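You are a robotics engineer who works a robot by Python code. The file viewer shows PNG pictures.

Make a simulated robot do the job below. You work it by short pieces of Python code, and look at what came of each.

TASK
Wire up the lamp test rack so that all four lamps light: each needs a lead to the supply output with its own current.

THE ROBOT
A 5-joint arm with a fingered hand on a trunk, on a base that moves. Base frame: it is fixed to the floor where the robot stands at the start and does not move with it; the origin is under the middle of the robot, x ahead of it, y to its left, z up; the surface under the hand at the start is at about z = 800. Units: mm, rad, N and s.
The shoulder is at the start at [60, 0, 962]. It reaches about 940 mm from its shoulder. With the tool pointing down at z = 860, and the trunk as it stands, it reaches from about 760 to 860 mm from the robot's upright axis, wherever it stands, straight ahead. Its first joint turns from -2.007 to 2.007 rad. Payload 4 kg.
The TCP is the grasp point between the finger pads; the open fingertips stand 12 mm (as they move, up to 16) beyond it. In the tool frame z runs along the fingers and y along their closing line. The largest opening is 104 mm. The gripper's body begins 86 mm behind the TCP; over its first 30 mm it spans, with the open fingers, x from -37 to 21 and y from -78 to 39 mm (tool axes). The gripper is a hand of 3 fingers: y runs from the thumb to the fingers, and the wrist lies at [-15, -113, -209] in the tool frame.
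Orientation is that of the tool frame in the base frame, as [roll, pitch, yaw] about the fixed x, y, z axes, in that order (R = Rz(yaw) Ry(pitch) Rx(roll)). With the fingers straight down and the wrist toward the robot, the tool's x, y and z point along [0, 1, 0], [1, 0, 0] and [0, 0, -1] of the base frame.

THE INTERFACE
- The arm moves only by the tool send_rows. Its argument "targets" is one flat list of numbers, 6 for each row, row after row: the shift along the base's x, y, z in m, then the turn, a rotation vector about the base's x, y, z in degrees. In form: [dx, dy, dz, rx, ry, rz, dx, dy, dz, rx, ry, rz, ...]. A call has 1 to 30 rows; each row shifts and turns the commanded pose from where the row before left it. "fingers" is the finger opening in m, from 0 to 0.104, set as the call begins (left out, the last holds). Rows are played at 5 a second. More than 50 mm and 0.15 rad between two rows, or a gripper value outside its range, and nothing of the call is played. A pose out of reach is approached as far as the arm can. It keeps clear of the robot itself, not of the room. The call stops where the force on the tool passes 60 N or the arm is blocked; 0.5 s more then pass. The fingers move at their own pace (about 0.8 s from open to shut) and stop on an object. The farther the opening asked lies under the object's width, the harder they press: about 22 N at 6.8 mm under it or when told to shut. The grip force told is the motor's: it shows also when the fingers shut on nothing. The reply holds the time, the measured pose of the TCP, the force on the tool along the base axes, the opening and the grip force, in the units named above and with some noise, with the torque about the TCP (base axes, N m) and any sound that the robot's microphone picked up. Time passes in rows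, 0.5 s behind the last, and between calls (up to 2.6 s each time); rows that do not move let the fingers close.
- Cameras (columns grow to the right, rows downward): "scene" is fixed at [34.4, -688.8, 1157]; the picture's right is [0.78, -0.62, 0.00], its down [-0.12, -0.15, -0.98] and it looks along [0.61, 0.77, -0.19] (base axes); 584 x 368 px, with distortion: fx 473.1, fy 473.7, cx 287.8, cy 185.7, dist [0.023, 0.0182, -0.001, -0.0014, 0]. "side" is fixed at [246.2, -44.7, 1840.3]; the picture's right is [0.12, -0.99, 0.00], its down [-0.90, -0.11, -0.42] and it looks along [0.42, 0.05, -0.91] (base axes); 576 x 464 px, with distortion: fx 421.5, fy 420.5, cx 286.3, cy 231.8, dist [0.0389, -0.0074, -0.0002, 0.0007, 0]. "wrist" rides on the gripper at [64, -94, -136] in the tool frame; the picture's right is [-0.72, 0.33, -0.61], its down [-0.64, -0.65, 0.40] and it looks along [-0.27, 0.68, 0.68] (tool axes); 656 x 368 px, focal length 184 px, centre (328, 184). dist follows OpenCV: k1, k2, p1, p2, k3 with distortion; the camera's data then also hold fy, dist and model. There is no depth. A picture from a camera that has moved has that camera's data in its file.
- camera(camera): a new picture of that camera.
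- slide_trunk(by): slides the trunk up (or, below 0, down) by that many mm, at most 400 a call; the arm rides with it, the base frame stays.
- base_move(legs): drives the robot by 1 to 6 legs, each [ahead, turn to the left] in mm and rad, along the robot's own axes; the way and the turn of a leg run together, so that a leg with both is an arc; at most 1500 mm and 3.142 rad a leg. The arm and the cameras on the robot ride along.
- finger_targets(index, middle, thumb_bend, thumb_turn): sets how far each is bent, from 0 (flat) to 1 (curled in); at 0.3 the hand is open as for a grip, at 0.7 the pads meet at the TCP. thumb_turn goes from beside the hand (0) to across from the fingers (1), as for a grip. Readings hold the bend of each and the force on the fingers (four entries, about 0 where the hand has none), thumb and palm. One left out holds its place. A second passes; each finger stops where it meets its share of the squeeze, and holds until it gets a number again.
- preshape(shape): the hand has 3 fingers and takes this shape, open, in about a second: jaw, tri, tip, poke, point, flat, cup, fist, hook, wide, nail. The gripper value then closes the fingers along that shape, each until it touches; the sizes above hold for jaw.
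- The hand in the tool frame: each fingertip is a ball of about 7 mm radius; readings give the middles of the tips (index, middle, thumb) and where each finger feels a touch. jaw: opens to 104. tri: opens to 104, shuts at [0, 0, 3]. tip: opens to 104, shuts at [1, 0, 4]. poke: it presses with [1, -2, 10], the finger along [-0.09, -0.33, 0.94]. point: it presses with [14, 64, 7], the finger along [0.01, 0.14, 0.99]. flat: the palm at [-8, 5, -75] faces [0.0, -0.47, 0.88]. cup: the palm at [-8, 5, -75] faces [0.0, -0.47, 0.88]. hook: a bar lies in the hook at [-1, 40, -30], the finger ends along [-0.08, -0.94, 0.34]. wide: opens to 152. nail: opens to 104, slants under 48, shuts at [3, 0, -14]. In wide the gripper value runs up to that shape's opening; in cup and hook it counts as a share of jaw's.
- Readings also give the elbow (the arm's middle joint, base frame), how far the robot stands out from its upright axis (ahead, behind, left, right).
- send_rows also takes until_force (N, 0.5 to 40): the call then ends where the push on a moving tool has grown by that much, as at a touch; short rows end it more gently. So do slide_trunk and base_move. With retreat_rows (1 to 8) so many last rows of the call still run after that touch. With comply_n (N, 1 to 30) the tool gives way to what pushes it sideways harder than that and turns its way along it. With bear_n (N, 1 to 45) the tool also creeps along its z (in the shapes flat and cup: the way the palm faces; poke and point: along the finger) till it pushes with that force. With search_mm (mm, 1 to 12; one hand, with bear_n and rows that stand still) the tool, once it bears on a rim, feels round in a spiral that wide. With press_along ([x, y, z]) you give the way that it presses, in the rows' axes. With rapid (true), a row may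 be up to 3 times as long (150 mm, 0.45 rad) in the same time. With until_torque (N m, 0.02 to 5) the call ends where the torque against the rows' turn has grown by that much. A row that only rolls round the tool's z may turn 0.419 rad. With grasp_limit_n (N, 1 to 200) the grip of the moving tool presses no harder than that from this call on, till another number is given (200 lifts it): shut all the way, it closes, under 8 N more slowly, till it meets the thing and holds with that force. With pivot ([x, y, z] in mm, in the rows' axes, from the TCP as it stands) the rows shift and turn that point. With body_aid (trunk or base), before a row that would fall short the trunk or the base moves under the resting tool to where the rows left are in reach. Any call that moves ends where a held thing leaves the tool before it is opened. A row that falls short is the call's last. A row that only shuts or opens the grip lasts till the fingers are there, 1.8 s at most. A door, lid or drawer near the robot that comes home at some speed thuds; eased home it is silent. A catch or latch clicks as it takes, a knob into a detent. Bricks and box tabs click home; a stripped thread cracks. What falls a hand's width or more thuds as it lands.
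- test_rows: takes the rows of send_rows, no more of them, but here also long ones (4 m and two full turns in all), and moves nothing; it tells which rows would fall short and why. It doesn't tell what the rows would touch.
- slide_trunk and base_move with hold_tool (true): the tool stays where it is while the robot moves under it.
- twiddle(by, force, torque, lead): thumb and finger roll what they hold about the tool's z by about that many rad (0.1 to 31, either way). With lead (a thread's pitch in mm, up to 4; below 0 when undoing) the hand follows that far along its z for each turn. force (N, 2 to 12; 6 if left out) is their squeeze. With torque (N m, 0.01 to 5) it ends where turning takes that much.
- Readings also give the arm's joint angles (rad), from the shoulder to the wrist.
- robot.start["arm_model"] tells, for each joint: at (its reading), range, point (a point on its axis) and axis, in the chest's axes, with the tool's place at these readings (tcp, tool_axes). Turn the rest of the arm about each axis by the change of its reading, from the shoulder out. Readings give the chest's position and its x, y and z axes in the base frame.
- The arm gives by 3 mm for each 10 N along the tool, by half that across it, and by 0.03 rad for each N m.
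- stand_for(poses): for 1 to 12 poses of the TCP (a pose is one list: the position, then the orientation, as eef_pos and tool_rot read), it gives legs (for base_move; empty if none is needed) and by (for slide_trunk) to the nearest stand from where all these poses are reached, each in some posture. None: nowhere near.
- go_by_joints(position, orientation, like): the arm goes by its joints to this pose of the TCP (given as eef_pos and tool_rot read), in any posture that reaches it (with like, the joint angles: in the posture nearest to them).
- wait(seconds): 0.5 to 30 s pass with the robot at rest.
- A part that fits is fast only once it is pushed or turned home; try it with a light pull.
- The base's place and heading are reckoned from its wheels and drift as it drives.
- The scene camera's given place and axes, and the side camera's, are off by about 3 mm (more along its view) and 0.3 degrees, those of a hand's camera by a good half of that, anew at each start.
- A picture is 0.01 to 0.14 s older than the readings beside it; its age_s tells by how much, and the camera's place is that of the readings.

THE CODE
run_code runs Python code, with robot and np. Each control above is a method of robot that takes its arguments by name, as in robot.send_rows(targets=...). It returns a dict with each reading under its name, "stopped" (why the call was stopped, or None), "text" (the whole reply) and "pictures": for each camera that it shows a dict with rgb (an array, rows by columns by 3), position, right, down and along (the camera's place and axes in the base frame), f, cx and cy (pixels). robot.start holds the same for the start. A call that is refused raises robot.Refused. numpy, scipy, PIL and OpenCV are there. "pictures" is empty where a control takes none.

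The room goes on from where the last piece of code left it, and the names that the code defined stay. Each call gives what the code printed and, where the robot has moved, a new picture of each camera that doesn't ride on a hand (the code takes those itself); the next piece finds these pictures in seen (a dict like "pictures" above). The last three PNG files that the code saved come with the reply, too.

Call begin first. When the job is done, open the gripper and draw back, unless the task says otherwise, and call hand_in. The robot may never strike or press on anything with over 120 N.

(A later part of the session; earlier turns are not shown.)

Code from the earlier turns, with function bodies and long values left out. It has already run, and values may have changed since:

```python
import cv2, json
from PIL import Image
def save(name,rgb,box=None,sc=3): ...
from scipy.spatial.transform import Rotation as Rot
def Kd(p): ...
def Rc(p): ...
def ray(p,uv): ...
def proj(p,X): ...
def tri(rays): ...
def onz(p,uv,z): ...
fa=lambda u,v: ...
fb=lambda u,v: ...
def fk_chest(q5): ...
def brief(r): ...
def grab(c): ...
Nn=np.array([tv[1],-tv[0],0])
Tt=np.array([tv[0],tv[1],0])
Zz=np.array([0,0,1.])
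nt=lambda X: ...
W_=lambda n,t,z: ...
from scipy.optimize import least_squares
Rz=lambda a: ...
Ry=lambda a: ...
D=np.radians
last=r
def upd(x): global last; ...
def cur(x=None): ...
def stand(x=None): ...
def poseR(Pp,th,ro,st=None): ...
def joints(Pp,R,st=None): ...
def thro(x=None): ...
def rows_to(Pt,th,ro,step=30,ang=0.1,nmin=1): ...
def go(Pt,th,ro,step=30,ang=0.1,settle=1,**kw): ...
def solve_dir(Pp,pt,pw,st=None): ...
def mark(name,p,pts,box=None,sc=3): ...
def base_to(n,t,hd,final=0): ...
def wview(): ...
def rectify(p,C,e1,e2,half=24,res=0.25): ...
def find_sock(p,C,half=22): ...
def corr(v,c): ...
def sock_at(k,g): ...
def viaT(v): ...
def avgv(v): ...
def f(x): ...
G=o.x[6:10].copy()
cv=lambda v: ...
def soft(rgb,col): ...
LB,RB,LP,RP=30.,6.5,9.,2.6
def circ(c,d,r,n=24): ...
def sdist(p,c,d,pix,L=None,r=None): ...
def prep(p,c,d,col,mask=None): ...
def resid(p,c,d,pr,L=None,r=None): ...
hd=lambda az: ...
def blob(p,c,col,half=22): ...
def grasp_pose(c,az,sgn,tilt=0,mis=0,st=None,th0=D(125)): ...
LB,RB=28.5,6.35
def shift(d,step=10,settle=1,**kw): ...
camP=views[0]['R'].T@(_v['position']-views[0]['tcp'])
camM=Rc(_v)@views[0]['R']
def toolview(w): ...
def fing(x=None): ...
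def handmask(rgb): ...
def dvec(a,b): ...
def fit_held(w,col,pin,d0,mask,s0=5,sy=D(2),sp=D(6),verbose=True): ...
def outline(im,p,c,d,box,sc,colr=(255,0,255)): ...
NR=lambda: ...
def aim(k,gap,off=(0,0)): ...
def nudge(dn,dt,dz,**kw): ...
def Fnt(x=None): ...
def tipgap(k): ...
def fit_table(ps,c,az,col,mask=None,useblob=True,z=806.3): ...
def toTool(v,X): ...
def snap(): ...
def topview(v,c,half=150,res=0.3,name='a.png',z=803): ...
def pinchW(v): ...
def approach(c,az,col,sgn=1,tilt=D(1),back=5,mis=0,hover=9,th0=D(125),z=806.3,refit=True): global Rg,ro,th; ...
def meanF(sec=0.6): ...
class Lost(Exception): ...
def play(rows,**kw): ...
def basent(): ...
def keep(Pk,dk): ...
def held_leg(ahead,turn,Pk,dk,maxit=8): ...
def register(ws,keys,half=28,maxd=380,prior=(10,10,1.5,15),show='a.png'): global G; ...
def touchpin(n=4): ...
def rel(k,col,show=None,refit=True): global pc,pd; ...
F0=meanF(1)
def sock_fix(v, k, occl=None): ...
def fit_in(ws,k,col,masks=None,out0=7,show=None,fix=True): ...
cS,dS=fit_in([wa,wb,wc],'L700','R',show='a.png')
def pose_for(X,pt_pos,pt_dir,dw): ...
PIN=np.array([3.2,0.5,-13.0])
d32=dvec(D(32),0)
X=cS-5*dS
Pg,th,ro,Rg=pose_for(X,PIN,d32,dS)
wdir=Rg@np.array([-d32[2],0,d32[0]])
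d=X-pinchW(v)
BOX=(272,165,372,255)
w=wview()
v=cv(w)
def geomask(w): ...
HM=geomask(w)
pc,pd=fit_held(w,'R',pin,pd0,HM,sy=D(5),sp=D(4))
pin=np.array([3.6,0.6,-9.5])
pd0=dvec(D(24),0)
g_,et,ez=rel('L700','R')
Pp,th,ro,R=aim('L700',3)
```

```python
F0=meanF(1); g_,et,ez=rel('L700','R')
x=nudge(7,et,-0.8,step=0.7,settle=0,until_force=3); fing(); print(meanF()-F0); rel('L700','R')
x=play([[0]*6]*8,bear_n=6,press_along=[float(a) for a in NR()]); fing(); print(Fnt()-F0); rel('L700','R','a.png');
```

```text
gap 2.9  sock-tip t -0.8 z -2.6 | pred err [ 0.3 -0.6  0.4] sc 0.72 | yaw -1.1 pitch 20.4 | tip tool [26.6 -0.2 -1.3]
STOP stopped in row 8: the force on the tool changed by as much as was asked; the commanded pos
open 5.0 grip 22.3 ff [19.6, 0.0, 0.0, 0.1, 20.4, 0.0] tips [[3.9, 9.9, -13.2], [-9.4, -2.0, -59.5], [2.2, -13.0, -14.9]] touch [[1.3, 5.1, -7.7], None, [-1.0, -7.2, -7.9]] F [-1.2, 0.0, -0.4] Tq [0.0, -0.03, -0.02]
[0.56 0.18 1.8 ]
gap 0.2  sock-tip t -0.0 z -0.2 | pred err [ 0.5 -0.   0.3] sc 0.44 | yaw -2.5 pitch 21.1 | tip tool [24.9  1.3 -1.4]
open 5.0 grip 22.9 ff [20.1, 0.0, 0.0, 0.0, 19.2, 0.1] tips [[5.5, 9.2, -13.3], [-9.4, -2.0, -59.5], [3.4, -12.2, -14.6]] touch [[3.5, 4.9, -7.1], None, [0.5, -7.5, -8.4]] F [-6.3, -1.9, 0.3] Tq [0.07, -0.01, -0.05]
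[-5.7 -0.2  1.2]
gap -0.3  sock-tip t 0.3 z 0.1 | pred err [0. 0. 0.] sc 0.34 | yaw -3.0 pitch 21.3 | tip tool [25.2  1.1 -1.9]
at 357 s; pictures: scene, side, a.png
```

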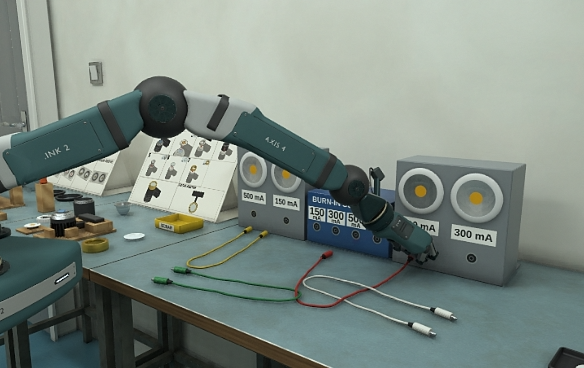

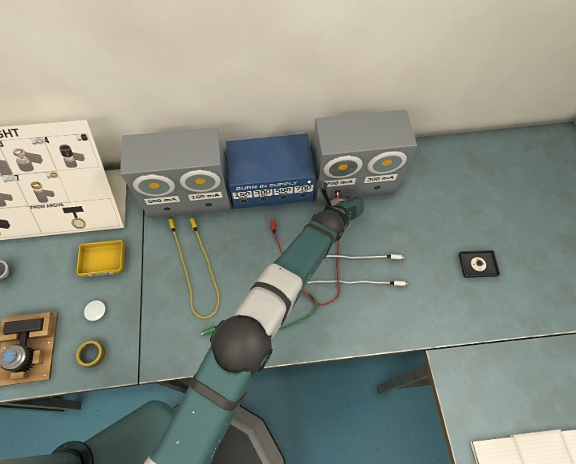

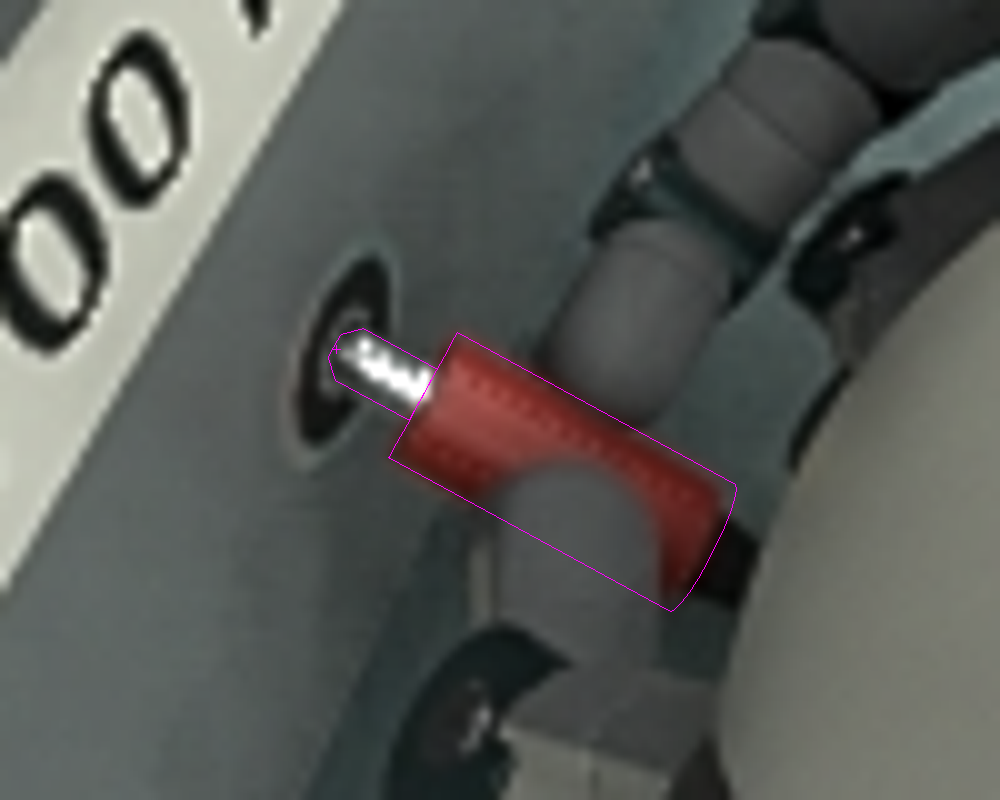

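```python
PA=lambda:[float(a) for a in NR()]
def bnudge(dt,dz,f,nrows=2,still=4,**kw):
    n=NR(); d=np.cross(Zz,n)*dt+Zz*dz
    return play([list(d/nrows/1000)+[0,0,0]]*nrows+[[0]*6]*still,bear_n=f,press_along=PA(),**kw)
tl=[]
for i in range(3):
    bnudge(0,0.8,5); print(Fnt()-F0,meanF()-F0,last['opening'],last.get('touch'))
    g_,et,ez=rel('L700','R','a.png'); tl.append(np.array(Image.open('a.png').crop((220,200,820,700)).resize((500,417))))
    if g_<-1.7: break
Image.fromarray(np.hstack(tl)).save('a.png')
```

```text
[-3.65  0.65  1.4 ] [-2.97  2.24  1.9 ] 5.1 [[0.1, 5.2, -9.7], None, [0.2, -7.2, -7.7]]
gap -0.5  sock-tip t -0.3 z -0.4 | pred err [ 1.  -0.8  0.7] sc 0.45 | yaw -3.3 pitch 21.2 | tip tool [24.5  1.4 -1.8]
[-5.36  1.67 -0.1 ] [-5.23  0.92  1.5 ] 5.1 [[1.4, 4.9, -9.0], None, [-0.2, -7.1, -8.1]]
gap -0.6  sock-tip t -0.2 z -0.7 | pred err [ 1.2 -0.3  0.7] sc 0.43 | yaw -3.2 pitch 21.0 | tip tool [24.6  1.5 -1.8]
[-3.99  0.53 -0.5 ] [-4.13  0.77  0.1 ] 5.1 [[2.0, 4.5, -9.0], None, [-0.7, -7.3, -7.7]]
gap -0.4  sock-tip t -0.2 z -1.1 | pred err [ 1.2 -0.3  0.7] sc 0.45 | yaw -3.4 pitch 21.1 | tip tool [24.7  1.5 -1.9]
at 363 s; pictures: scene, side, a.png
```

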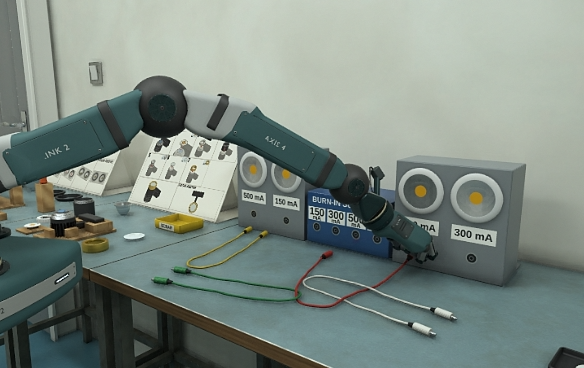

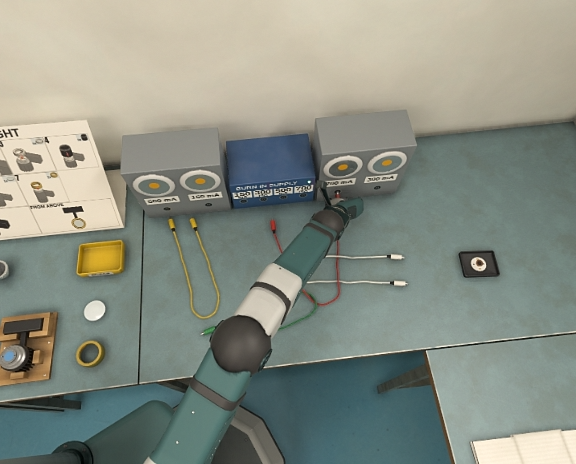

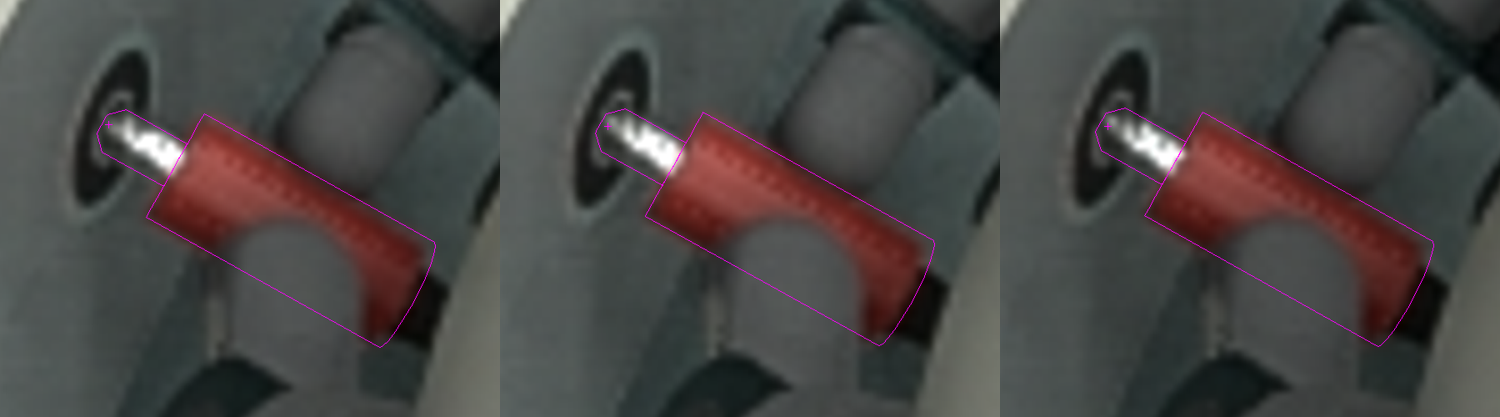

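```python
def swing(dyaw,dpitch,f=None,nrows=None,still=3,**kw):
    P0,_=cur(); t0,r0=thro(); Ra=poseR(P0,t0,r0); tt=pc+pd*(LB/2+LP-1); X=P0+Ra@tt; d0=Ra@pd
    az=np.arctan2(d0[1],d0[0]); el=np.arcsin(d0[2]); nrows=nrows or max(1,int(np.ceil(max(abs(dyaw),abs(dpitch))/1.2)))
    rows=[];pp,RR=P0,Ra
    for i in range(1,nrows+1):
        a=az+D(dyaw)*i/nrows; e=el+D(dpitch)*i/nrows; dw=np.array([np.cos(a)*np.cos(e),np.sin(a)*np.cos(e),np.sin(e)])
        p,th,ro,R=pose_for(X,tt,pd,dw); assert joints(p,R)[1]<693,joints(p,R)
        rows.append(list((p-pp)/1000)+list(np.degrees(Rot.from_matrix(R@RR.T).as_rotvec()))); pp,RR=p,R
    if f: kw.update(bear_n=f,press_along=PA())
    return play(rows+[[0]*6]*still,**kw)
tl=[]
for dy,dp in ((2,-4),(1,-4),(0,-3)):
    swing(dy,dp,4); print(meanF()-F0,last['opening'],'cam gap %.0f'%((sock_at('L700',G)-cur()[0]-cur()[1]@camP)@NR()))
    g_,et,ez=rel('L700','R','a.png'); tl.append(np.array(Image.open('a.png').crop((220,200,820,700)).resize((500,417))))
Image.fromarray(np.hstack(tl)).save('a.png')
```

```text
[-3.63  1.16 -0.1 ] 5.1 cam gap 56
gap -1.1  sock-tip t -0.5 z -2.1 | pred err [-0.1 -0.2  0. ] sc 0.59 | yaw 0.1 pitch 17.2 | tip tool [24.9  0.9 -1.2]
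[-3.22  1.17  0.2 ] 5.1 cam gap 44
gap -1.9  sock-tip t 0.2 z -1.4 | pred err [ 0.3 -0.6  0.2] sc 0.73 | yaw 0.4 pitch 13.3 | tip tool [24.7  1.3 -1. ]
[-2.57  1.74  0.4 ] 5.2 cam gap 36
gap -2.2  sock-tip t 0.2 z -1.8 | pred err [-0.1  0.5 -0.1] sc 0.73 | yaw 0.9 pitch 10.2 | tip tool [24.6  1.2 -0.6]
at 369 s; pictures: scene, side, a.png
```

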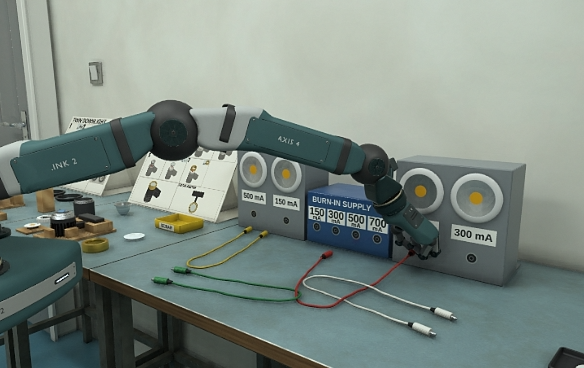

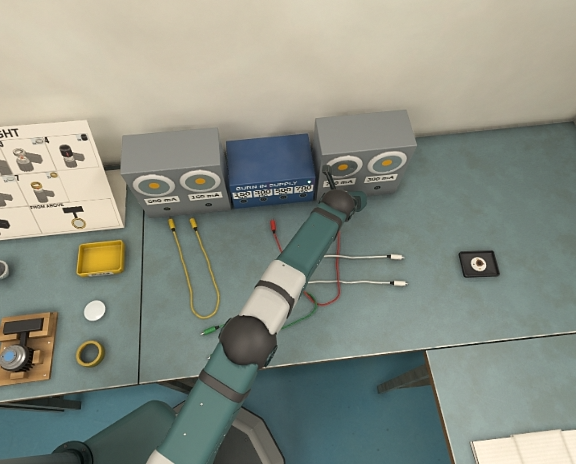

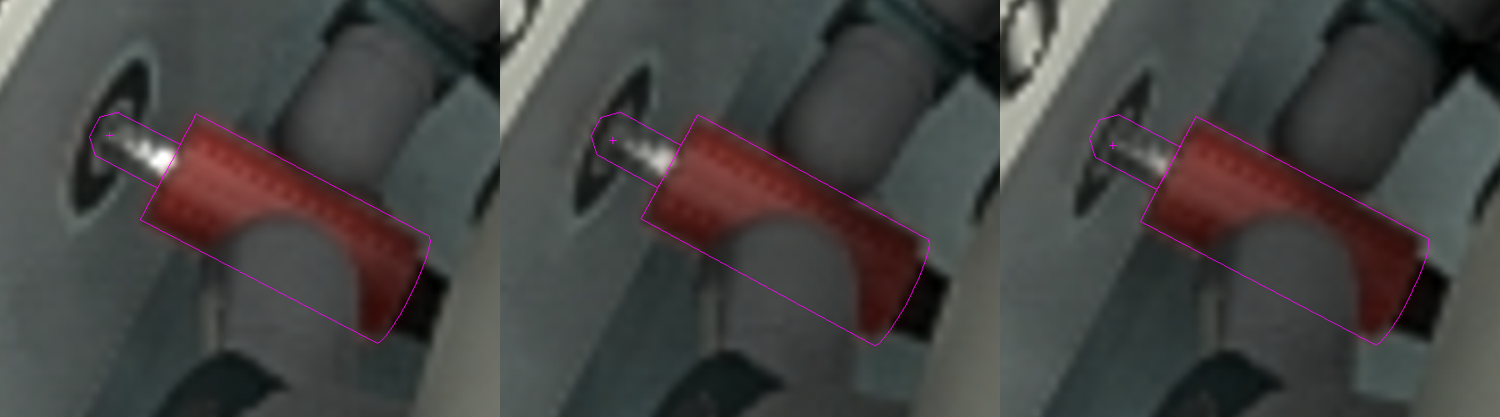

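```python
def tiles(tl,name='a.png',ncol=3):
    tl=tl+[tl[0]*0]*(-len(tl)%ncol); Image.fromarray(np.vstack([np.hstack(tl[i:i+ncol]) for i in range(0,len(tl),ncol)])).save(name)
def look(k,col):
    r_=rel(k,col,'a.png'); tl.append(np.array(Image.open('a.png').crop((220,200,820,700)).resize((500,417)))); return r_
tl=[]
play([[0]*6]*3,fingers=0.0,grasp_limit_n=12)
try:
  for i in range(5):
    x=bnudge(0,1.2,4); print([l for l in x['text'].splitlines() if 'sound' in l or 'click' in l],meanF()-F0,last['opening'],last['finger_force'],nt(cur()[0]))
    g_,et,ez=look('L700','R')
    if g_<-4.5: break
finally: tiles(tl)
```

```text
[] [-0.86  0.72  0.9 ] 5.1 12.1 [ 766.43 -310.09  836.6 ]
gap -2.7  sock-tip t -0.2 z -2.0 | pred err [ 0.2  0.3 -0. ] sc 0.74 | yaw 1.1 pitch 5.1 | tip tool [23.1  1.3  1.1]
[] [-3.02 -0.62 -1.1 ] 5.2 11.7 [ 766.55 -309.61  835.9 ]
gap -2.8  sock-tip t -0.3 z -1.9 | pred err [-0.4  0.9 -0.3] sc 0.78 | yaw 2.3 pitch 2.6 | tip tool [22.4  0.8  1.2]
[] [-2.61 -0.62  0.  ] 5.1 12.1 [ 766.28 -309.85  836.9 ]
gap -2.9  sock-tip t -0.5 z -1.4 | pred err [-0.9  0.3 -0.3] sc 0.76 | yaw 3.0 pitch -0.1 | tip tool [21.6  0.8  2.1]
[] [-2.25 -0.39 -1.1 ] 5.1 11.8 [ 765.92 -310.49  839.8 ]
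gap -2.9  sock-tip t -0.7 z -2.7 | pred err [-0.2 -0.5  0.1] sc 0.77 | yaw 3.7 pitch -2.6 | tip tool [20.7  0.7  2.8]
[] [-4.06 -1.1   0.  ] 5.1 12.0 [ 767.35 -310.11  840.  ]
gap -3.1  sock-tip t -0.7 z -2.6 | pred err [-0.3  0.2 -0.1] sc 0.77 | yaw 3.9 pitch -3.0 | tip tool [20.4  0.7  3. ]
at 380 s; pictures: scene, side, a.png
```

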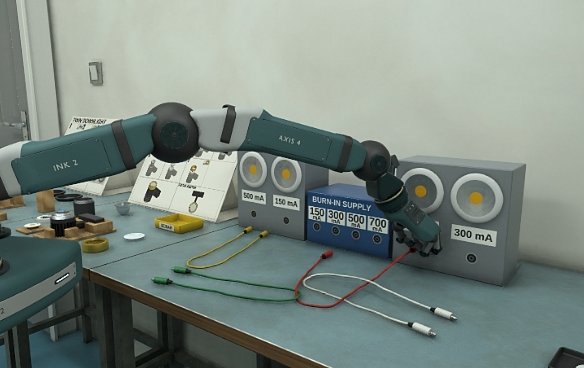

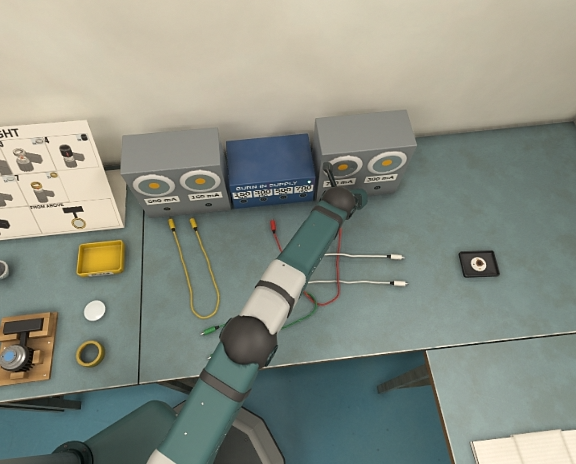

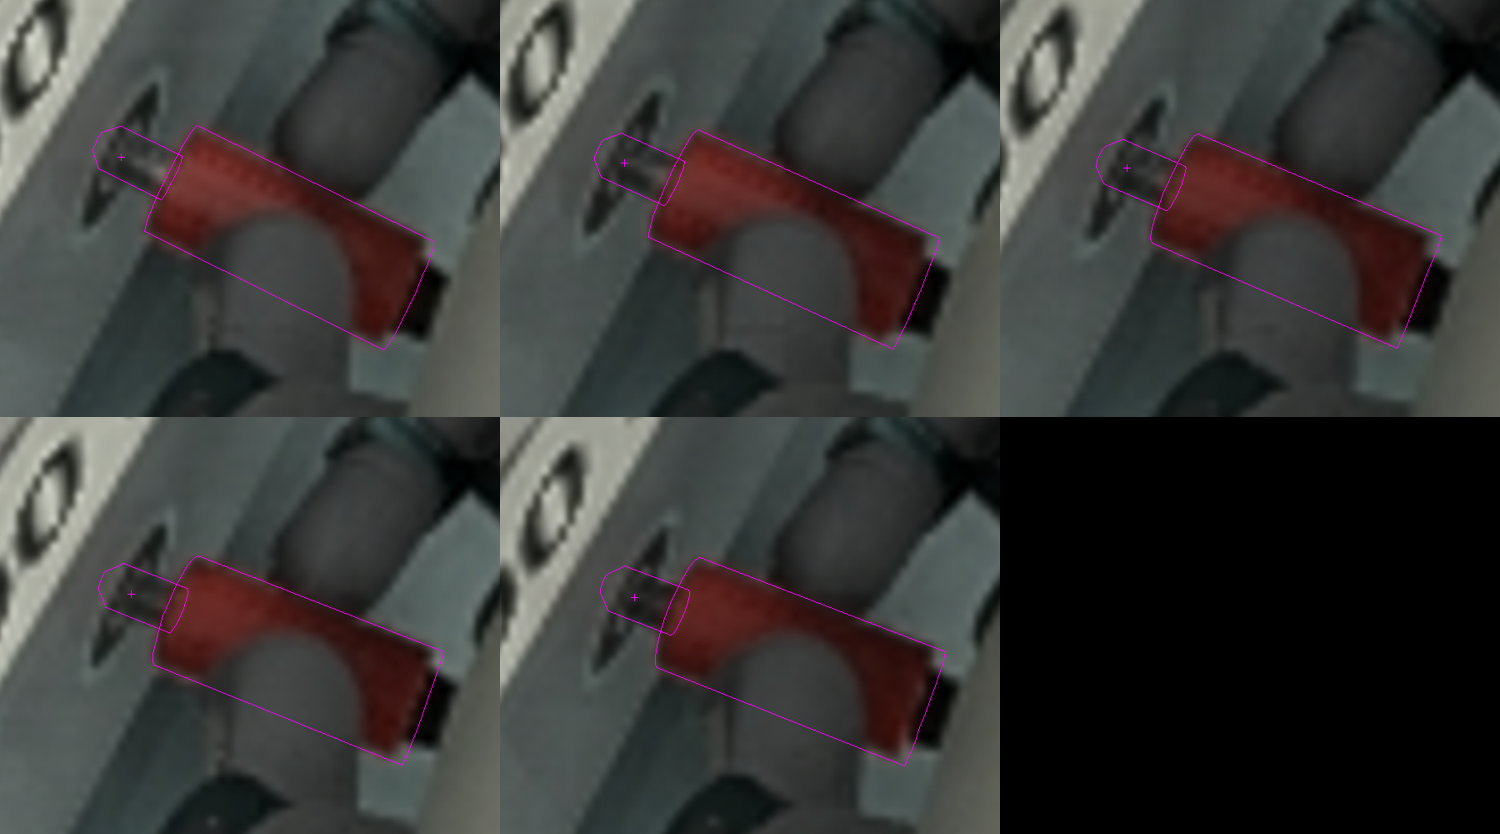

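```python
tl=[]
def snd(x): return [l for l in x['text'].splitlines() if any(k in l.lower() for k in ('sound','click','thud','heard'))]
try:
    x=bnudge(1.5,-1.2,3); print(snd(x),meanF()-F0); look('L700','R')
    play([[0]*6]*2,fingers=0.0,grasp_limit_n=200)
    for f_ in (7,10):
        x=play([[0]*6]*7,bear_n=f_,press_along=PA()); print(snd(x),x.get('mean force'),Fnt()-F0,last['opening'],last['finger_force'],nt(cur()[0]))
        g_,et,ez=look('L700','R')
        if g_<-8.3: break
finally: tiles(tl)
```

```text
[] [-2.37 -3.96 -0.6 ]
gap -3.0  sock-tip t -1.2 z -3.3 | pred err [-0.4  0.1 -0.1] sc 0.76 | yaw 3.2 pitch -2.1 | tip tool [20.7  0.9  2.7]
[] [-5.3, -3.88, -0.75] [-6.58 -3.07  0.8 ] 4.8 21.4 [ 768.12 -309.06  840.3 ]
gap -3.3  sock-tip t -1.2 z -3.5 | pred err [-0.6 -0.3 -0.1] sc 0.74 | yaw 3.3 pitch -1.7 | tip tool [20.6  0.8  2.5]
[] [-8.36, -3.99, -0.48] [-9.17 -0.1   0.1 ] 4.8 21.4 [ 768.96 -310.7   838.  ]
gap -4.1  sock-tip t -0.8 z -2.3 | pred err [-0.3  0.1 -0.1] sc 0.78 | yaw 3.7 pitch -1.6 | tip tool [20.   0.4  2.1]
at 386 s; pictures: scene, side, a.png
```

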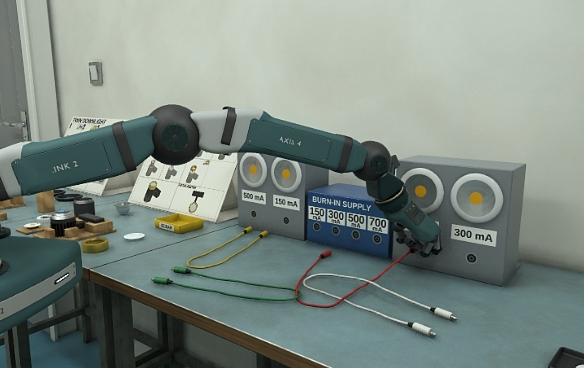

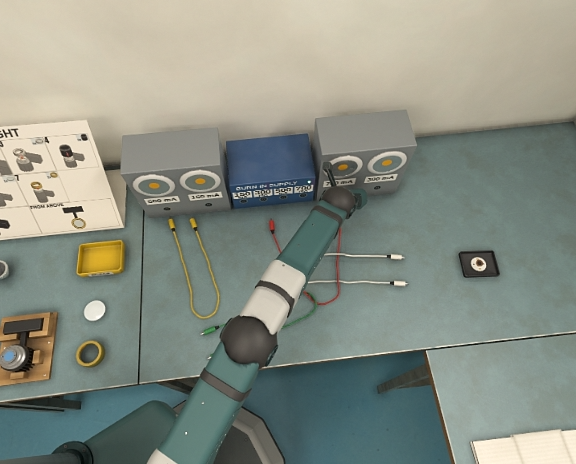

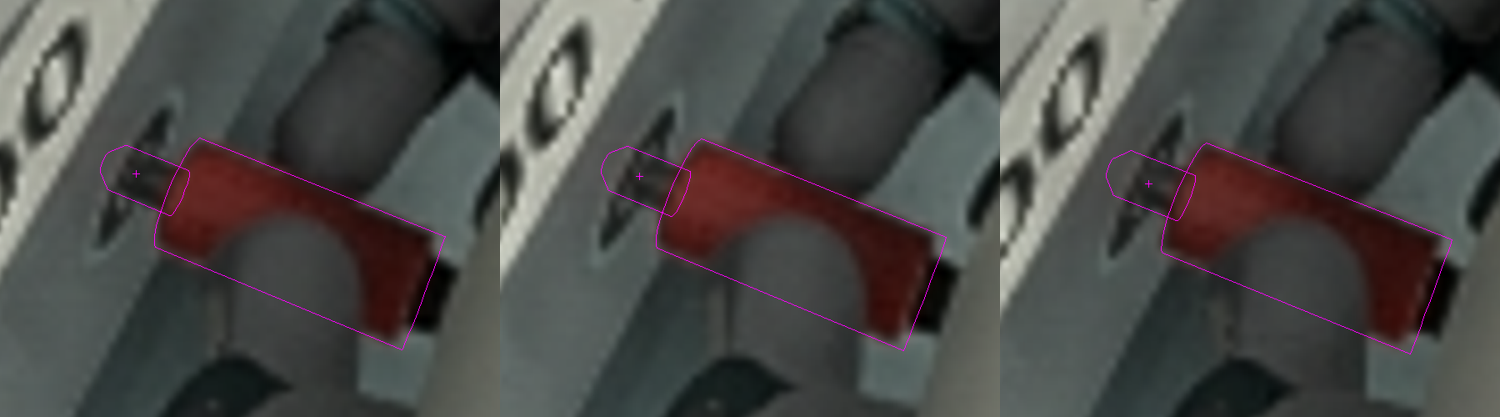

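```python
tl=[]
try:
    x=swing(-3.5,0,8,still=4); print(snd(x),x.get('mean force'),Fnt()-F0); g_,et,ez=look('L700','R')
    for f_ in (11,12,14):
        x=play([[0]*6]*9,bear_n=f_,press_along=PA()); print(snd(x),x.get('mean force'),Fnt()-F0,last['opening'],last['finger forces'],nt(cur()[0]),'cam gap %.0f'%((sock_at('L700',G)-cur()[0]-cur()[1]@camP)@NR()))
        g_,et,ez=look('L700','R')
        if g_<-8.3: break
finally: tiles(tl)
```

```text
[] [-6.28, -4.2, -0.58] [-6.52 -2.37  0.4 ]
gap -4.3  sock-tip t -0.6 z -3.0 | pred err [-0.1 -0.5  0.1] sc 0.76 | yaw -0.2 pitch -2.1 | tip tool [20.1  0.8  2.1]
[] [-10.03, -4.15, -1.14] [-7.54 -3.67 -0.9 ] 4.7 [23.4, 0.0, 0.0, 0.0, 19.9, 0.1] [ 769.39 -309.77  839.8 ] cam gap 29
gap -4.7  sock-tip t -0.9 z -3.0 | pred err [-0.9  0.1 -0.2] sc 0.77 | yaw 0.9 pitch -1.6 | tip tool [19.8  0.2  1.9]
[] [-9.76, -3.49, -1.1] [-6.77 -1.69 -0.2 ] 4.3 [22.2, 0.0, 0.0, 0.0, 20.8, 0.0] [ 773.53 -309.22  839.3 ] cam gap 25
gap -7.7  sock-tip t -0.5 z -3.2 | pred err [ 0.2  1.  -0.1] sc 0.75 | yaw 1.1 pitch -0.4 | tip tool [20.5  0.   2. ]
['heard: snap'] [-10.16, -2.32, -2.06] [-11.26   0.6   -1.8 ] 3.9 [20.3, 0.0, 0.0, 0.1, 21.0, 0.1] [ 775.69 -309.23  839.1 ] cam gap 23
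gap -9.0  sock-tip t 3.6 z -5.4 | pred err [-0.9  4.6 -0.8] sc 0.46 | yaw 2.1 pitch 4.9 | tip tool [19.7 -1.2 -0.2]
at 394 s; pictures: scene, side, a.png
```

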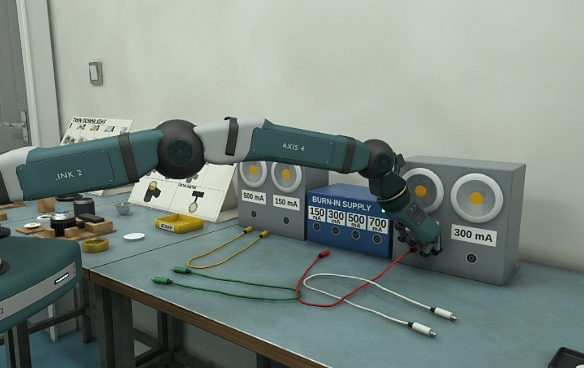

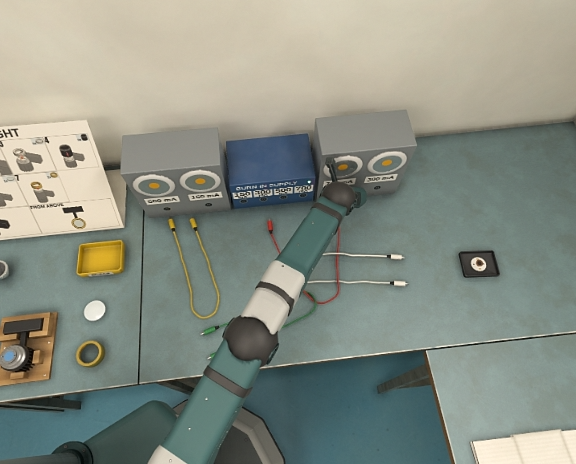

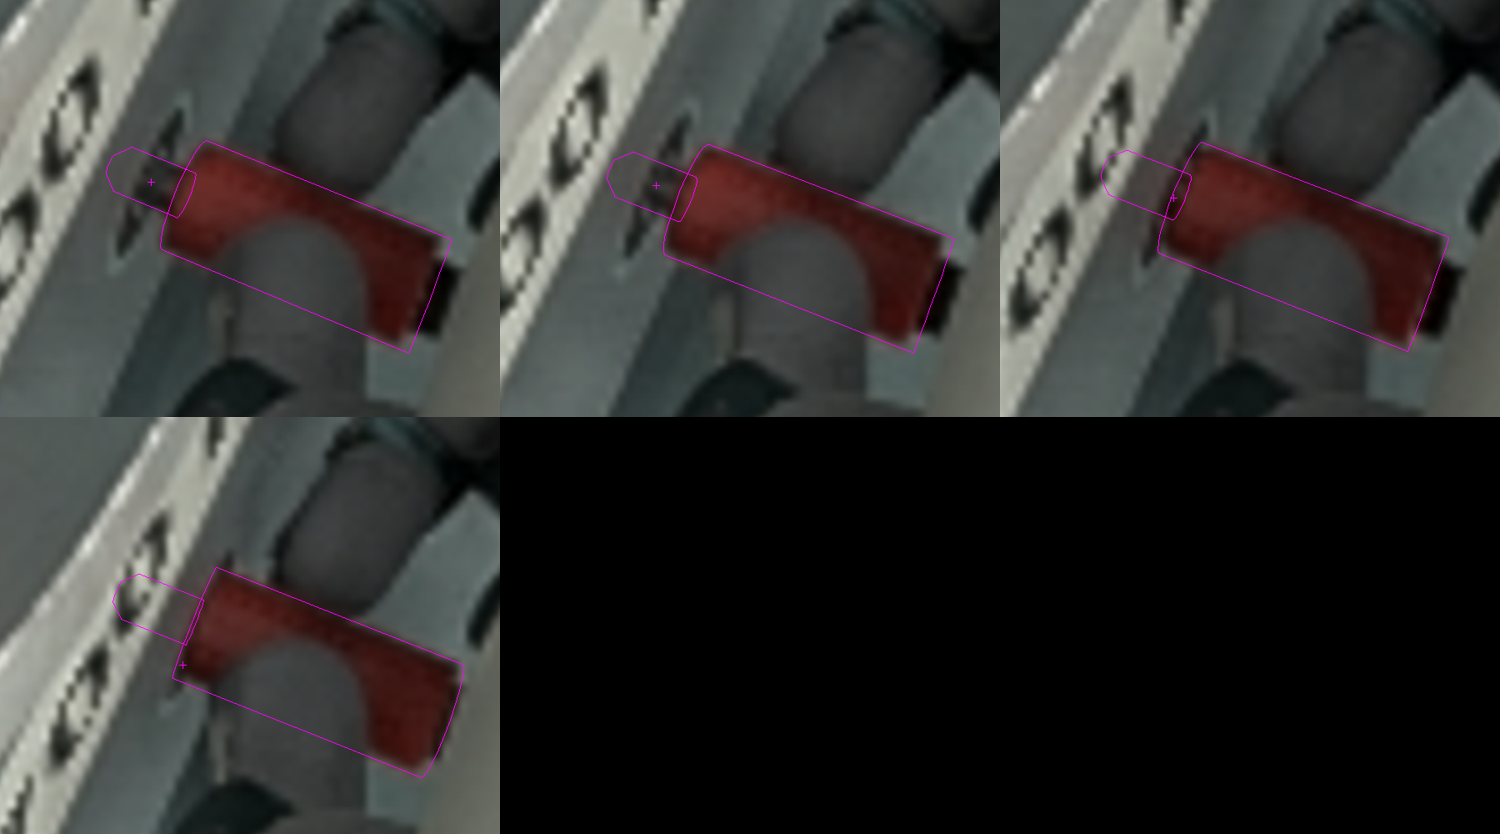

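```python
for i in range(4):
    nudge(-1.0,0,0,settle=1); F=meanF()-F0; print(F,nt(cur()[0]))
    if F[0]>1.5: break
def release(op=0.026,up=30,back=25):
    play([[0]*6]*2,fingers=0.012); play([[0]*6]*4,fingers=op)
    R=cur()[1]; wd=R@np.array([-pd[2]*np.sign(pd[0]),0,abs(pd[0])]); wd/=np.linalg.norm(wd)
    shift(-wd*up-NR()*6,step=6); shift(-NR()*back+Zz*15,step=12,settle=2)
release()
w=wview(); fit_in([w],'L700','R',out0=0,show='a.png')
v=cv(w); save('b.png',w['rgb'],None,2)
```

```text
[-9.39  2.01 -1.5 ] [ 775.66 -309.33  839.  ]
[-7.83  1.23 -1.1 ] [ 775.2  -309.11  838.8 ]
[-6.03 -0.74 -2.3 ] [ 774.43 -309.34  838.3 ]
[-2.5  -0.13 -2.6 ] [ 774.23 -309.29  838.3 ]
fix [array([-0.5, -0.4, -0.1])]
L700 pin showing 0.5 yaw -0.0 pitch -9.8 [ 0.02 -0.1   0.01]
at 406 s; pictures: scene, side, a.png, b.png
```

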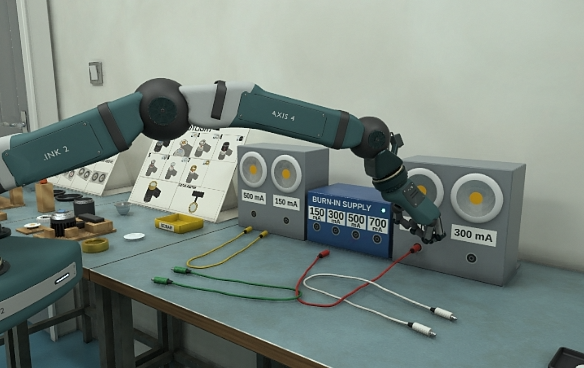

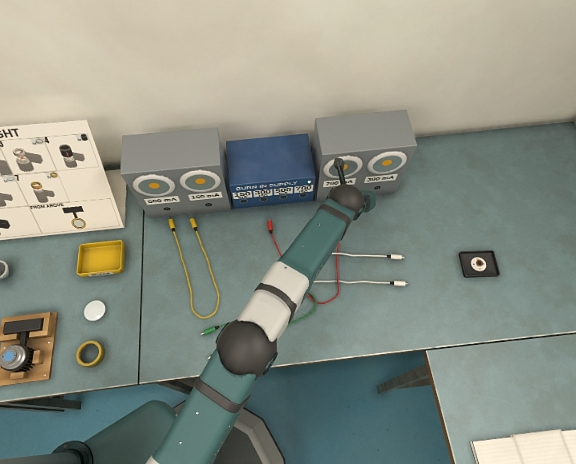

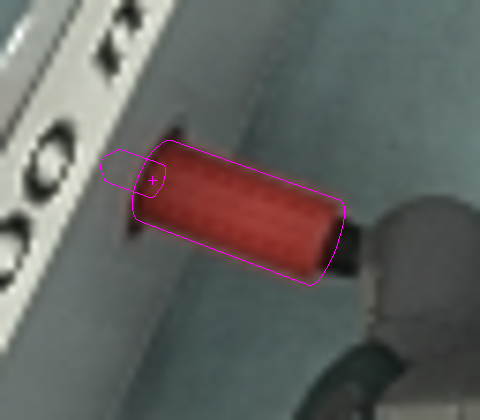

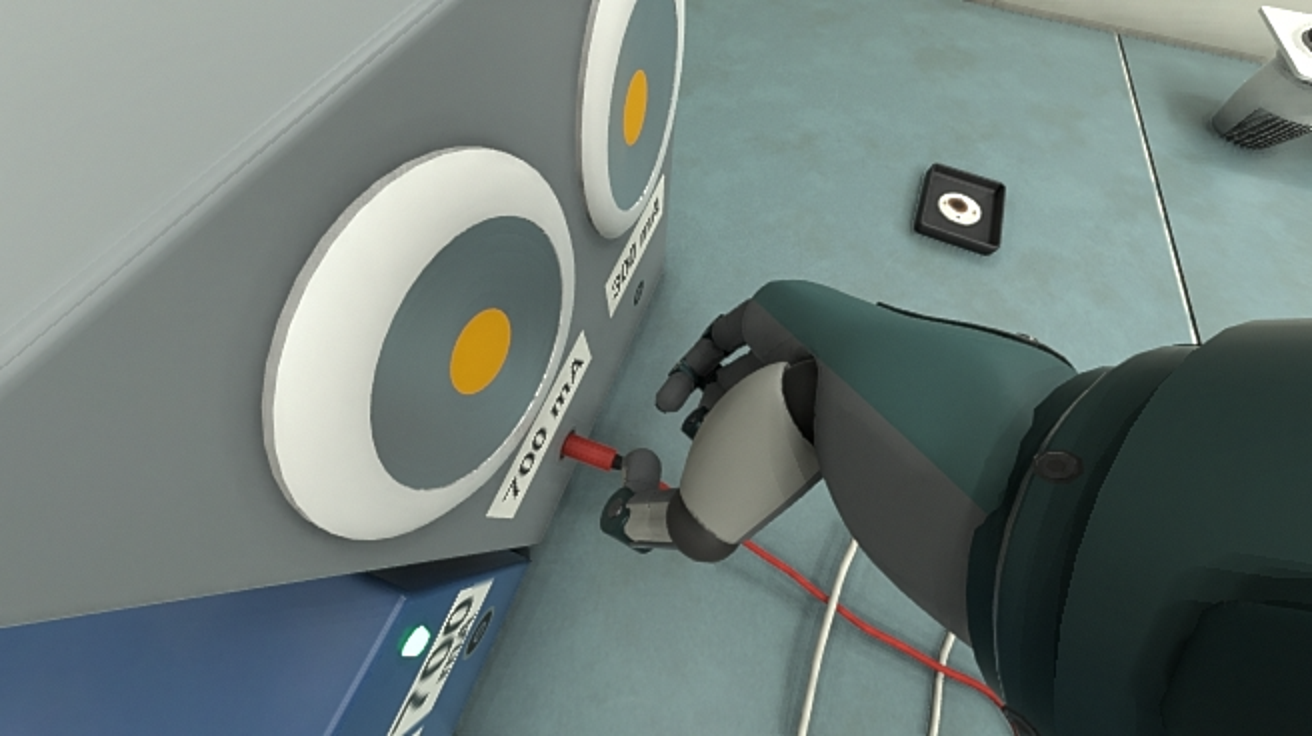

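```python
def gon(n,t,z,th,ro,**kw): return go(W_(n,t,z),D(th),D(ro),**kw)
gon(670,-250,920,135,60); gon(660,-190,890,132,55,settle=2)
w=wview(); v=cv(w); register([w],['S150','S300','S500','S700','L150'],20,prior=(1,1,1,3),show=None)
topview(v,(660,-150),150,0.3); save('b.png',w['rgb'],None,2)
c,az=fit_table([v],W_(705,-122,806),D(15),'R')
```

```text
go err [-0.42 -1.16  0.7 ] [-0.13  0.39] F [0.1, 0.0, 0.1]
go err [-1.81  1.22 -0.8 ] [ 0.01 -0.11] F [0.6, -0.3, -0.2]
G [-11.2   -6.13   4.44  -4.66] n 4 res [ 0.   0.   0.   0.1 -0.1 -0.  -0.  -0. ]
R n,t,z [ 721.49 -120.21  806.3 ] az 0.6 rms 0.106
at 409 s; pictures: scene, side, a.png, b.png
```

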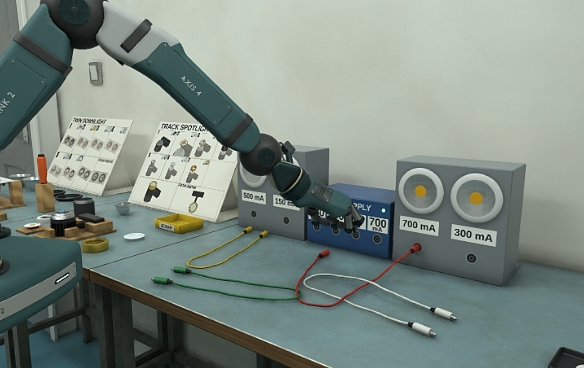

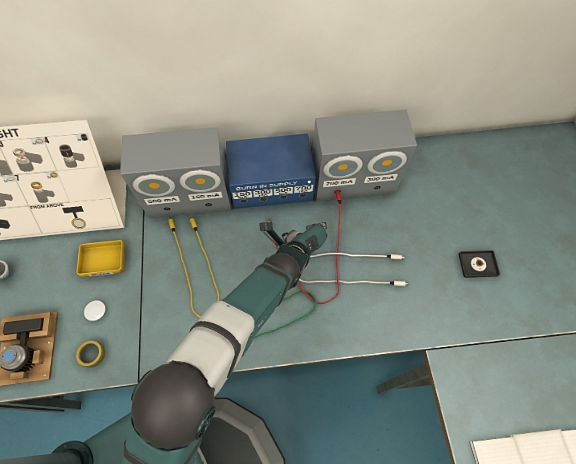

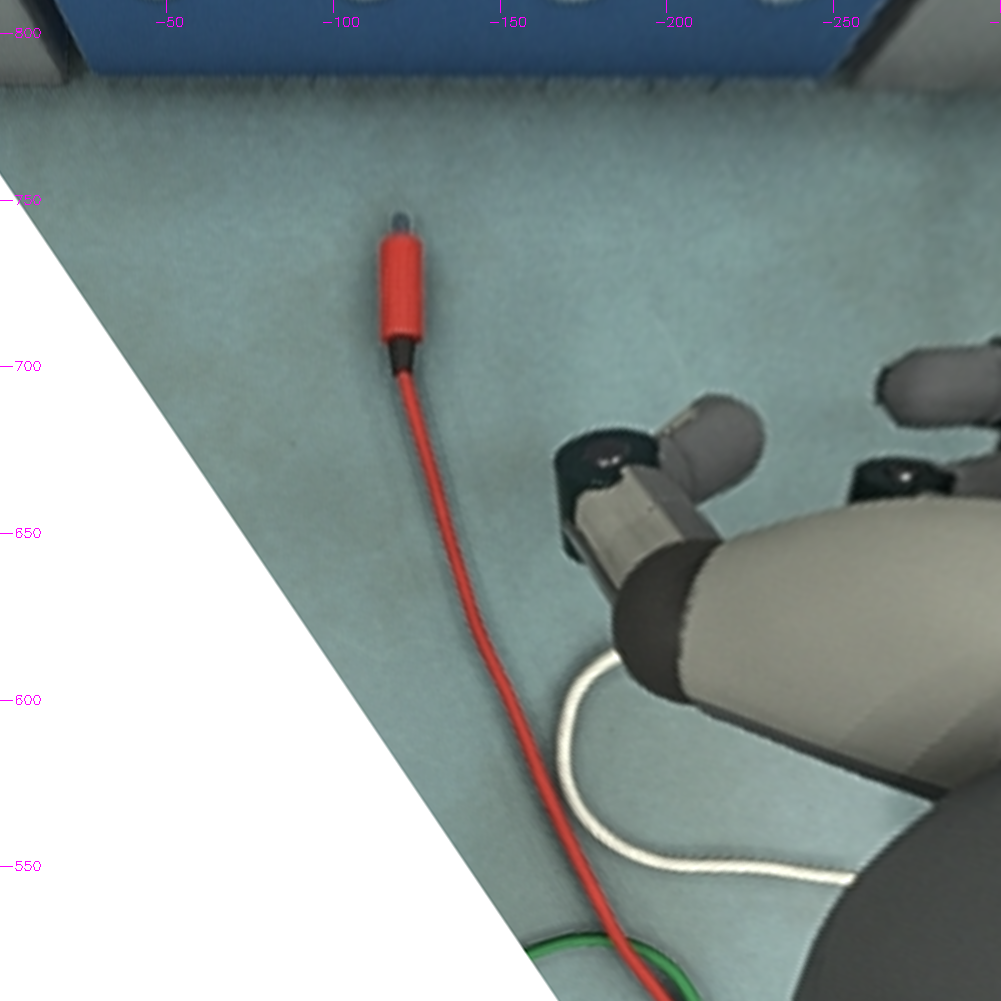

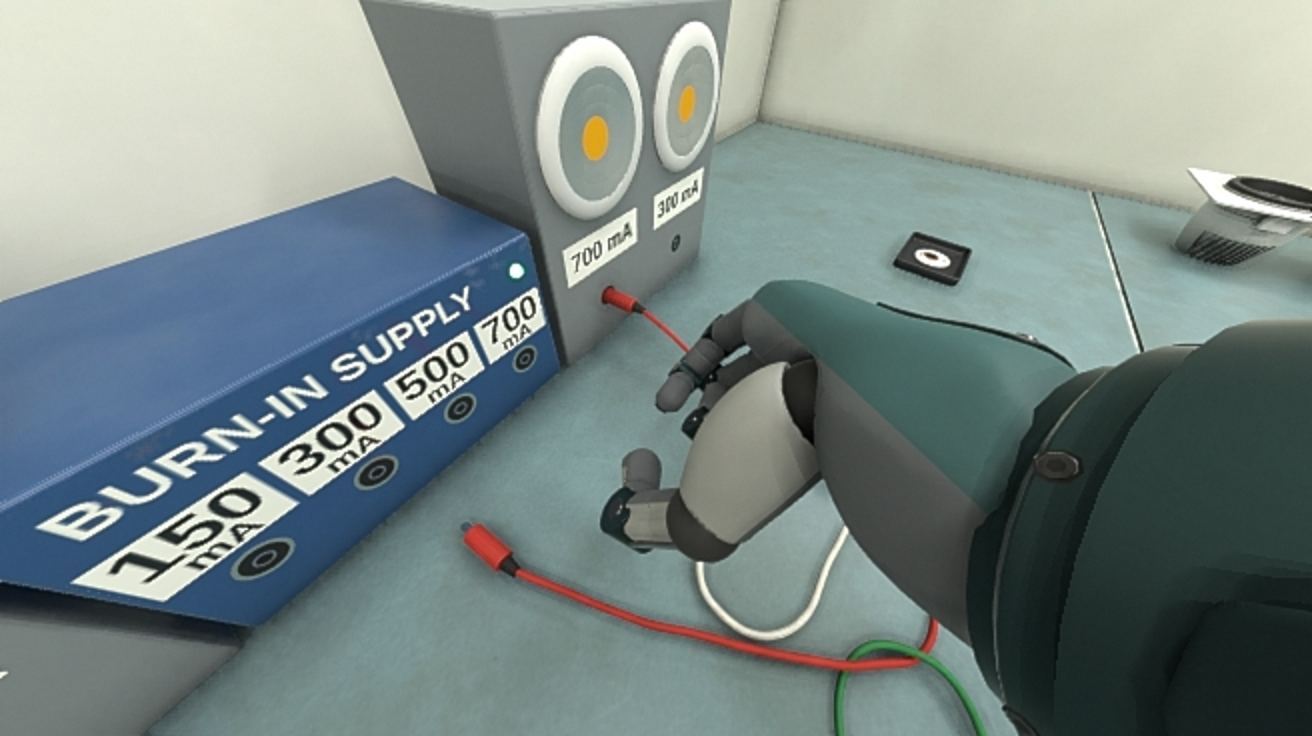

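```python
PIN=np.array([3.2,0.5,-13.5]); DOWN=[0,0,-1]
def phi_pose(X,phi,sgn=1,tilt=D(-2),inward=False,st=None):
    # hand pose with the closing line near level and the fingers leaned by phi; gives the plug heading that suits it
    pt=np.array([sgn*np.cos(phi),0,np.sin(phi)]); Pp=np.array(X,float)
    x0=[D(225),sgn*D(-140)] if inward else [D(132),sgn*D(45)]
    for i in range(3):
        o=least_squares(lambda x:[(poseR(Pp,x[0],x[1],st)@pt)[2],poseR(Pp,x[0],x[1],st)[2,1]+np.sin(tilt)],x0); assert o.cost<1e-9
        R=poseR(Pp,*o.x,st); Pp=X-R@PIN
    d=R@pt; return Pp,o.x[0],o.x[1],R,np.arctan2(d@Tt,d@Nn)
def geomask(w,sgn=1):
    p=toolview(w); m=np.zeros((368,656),np.uint8); tp=w['tips'][2]+[0,1.5,0]
    for dy in (0,-6,-12):
        u=proj(p,tp+[0,dy,0.3*dy])[0]; cv2.circle(m,(int(round(u[0]-.5)),int(round(u[1]-.5))),12,1,-1)
    cv2.fillPoly(m,[np.array([[334,232],[338,218],[345,204],[356,190],[400,170],[400,270],[310,270],[305,238]])],1)
    return m>0
def set_down_on(c,az,col,phi,back=4,sgn=1,op=0.028,inward=False,tilt=D(-2),hover=10):
    global th,ro,Rg
    X=c-back*hd(az); Pg,th,ro,Rg,azh=phi_pose(X,phi,sgn,tilt,inward); print('hand heading %.1f plug %.1f'%(np.degrees(azh),np.degrees(az)),joints(Pg,Rg)[:2])
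    if np.linalg.norm(cur()[0]-Pg)>45: go(Pg+[0,0,45],th,ro)
    play([[0]*6]*2,fingers=op,grasp_limit_n=200)
    go(Pg+[0,0,hover],th,ro,step=10,settle=2)
    w=wview(); v=cv(w); c,az=fit_table([v],c,az,col,geomask(w),False)
    d=c-back*hd(az)-pinchW(v); print('centre by',nt(d)); assert np.hypot(*d[:2])<7; shift([d[0],d[1],0])
    x=shift([0,0,d[2]-3],step=1.5,settle=0,until_force=2.5); fing(); print('pinch z %.1f'%(cur()[0]+cur()[1]@PIN)[2])
    return c,az,azh
def shut(c,az,col,lim,bear=3,rows=9):
    x=play([[0]*6]*rows,bear_n=bear,press_along=DOWN,fingers=0.0,grasp_limit_n=lim); fing()
    w=wview(); v=cv(w); c,az=fit_table([v],c,az,col,geomask(w),False)
    pct,pdt=toTool(v,c),camM.T@Rc(v)@hd(az); print('  in tool',pct,'phi,yaw',np.degrees([np.arctan2(pdt[2],abs(pdt[0])),np.arcsin(pdt[1])]))
    tl.append(outline(mark(None,v,[pinchW(v)],(285,180,360,250),6.6),v,c,hd(az),(285,180),6.6))
    return c,az,pct,pdt
tl=[]
try:
    c,az,azh=set_down_on(c,az,'R',D(32),back=3,op=0.03)
    for i in range(3):
        c,az,pc0,pd0=shut(c,az,'R',8)
        if abs(pd0[1])<0.07: break
        play([[0]*6]*3,fingers=0.02)
finally: tiles(tl)
```

```text
hand heading 30.0 plug 0.6 (array([-0.68,  0.74,  1.75, -0.2 ,  0.78]), np.float64(503.50225644315213))
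go err [ 1.88 -0.14  2.05] [0.11 0.03] F [-1.1, 0.1, 0.3]
go err [ 1.08 -0.64  1.95] [-0.41 -0.03] F [-0.6, 0.3, 0.3]
R n,t,z [ 721.45 -121.03  806.3 ] az 1.1 rms 0.050
centre by [ -0.77  -0.63 -10.5 ]
STOP stopped in row 7: the force on the tool changed by as much as was asked; the commanded pos
open 30.2 grip 0.0 ff [0.1, 0.1, 0.0, 0.0, 1.4, 0.0] tips [[1.6, 21.7, -12.6], [-9.2, -4.4, -47.0], [1.9, -21.8, -14.9]] touch [None, None, [-2.1, -24.6, -8.4]] F [0.7, 1.3, 1.7] Tq [0.03, 0.04, -0.01]
pinch z 810.1
open 7.1 grip 7.6 ff [7.3, 0.1, 0.0, 0.1, 7.8, 0.1] tips [[3.0, 9.7, -13.2], [-8.2, -3.2, -58.6], [2.9, -13.2, -16.6]] touch [[4.3, 5.4, -10.9], None, [2.5, -8.1, -14.9]] F [-0.1, 0.1, 3.6] Tq [0.0, 0.04, 0.0]
R n,t,z [ 721.17 -121.14  806.3 ] az 25.7 rms 0.073
  in tool [  6.08   1.09 -11.  ] phi,yaw [32.21  4.22]
open 6.3 grip 7.9 ff [9.3, 0.0, 0.1, 0.1, 9.5, 0.1] tips [[4.9, 9.2, -13.0], [-8.7, -2.5, -58.9], [3.8, -13.0, -16.4]] touch [[5.2, 5.2, -10.7], None, [2.7, -7.7, -13.6]] F [-1.3, -0.7, 3.1] Tq [-0.03, 0.01, 0.0]
R n,t,z [ 722.17 -119.38  806.3 ] az 29.5 rms 0.090
  in tool [  6.9    0.73 -10.08] phi,yaw [32.03  0.48]
at 423 s; pictures: scene, side, a.png
```

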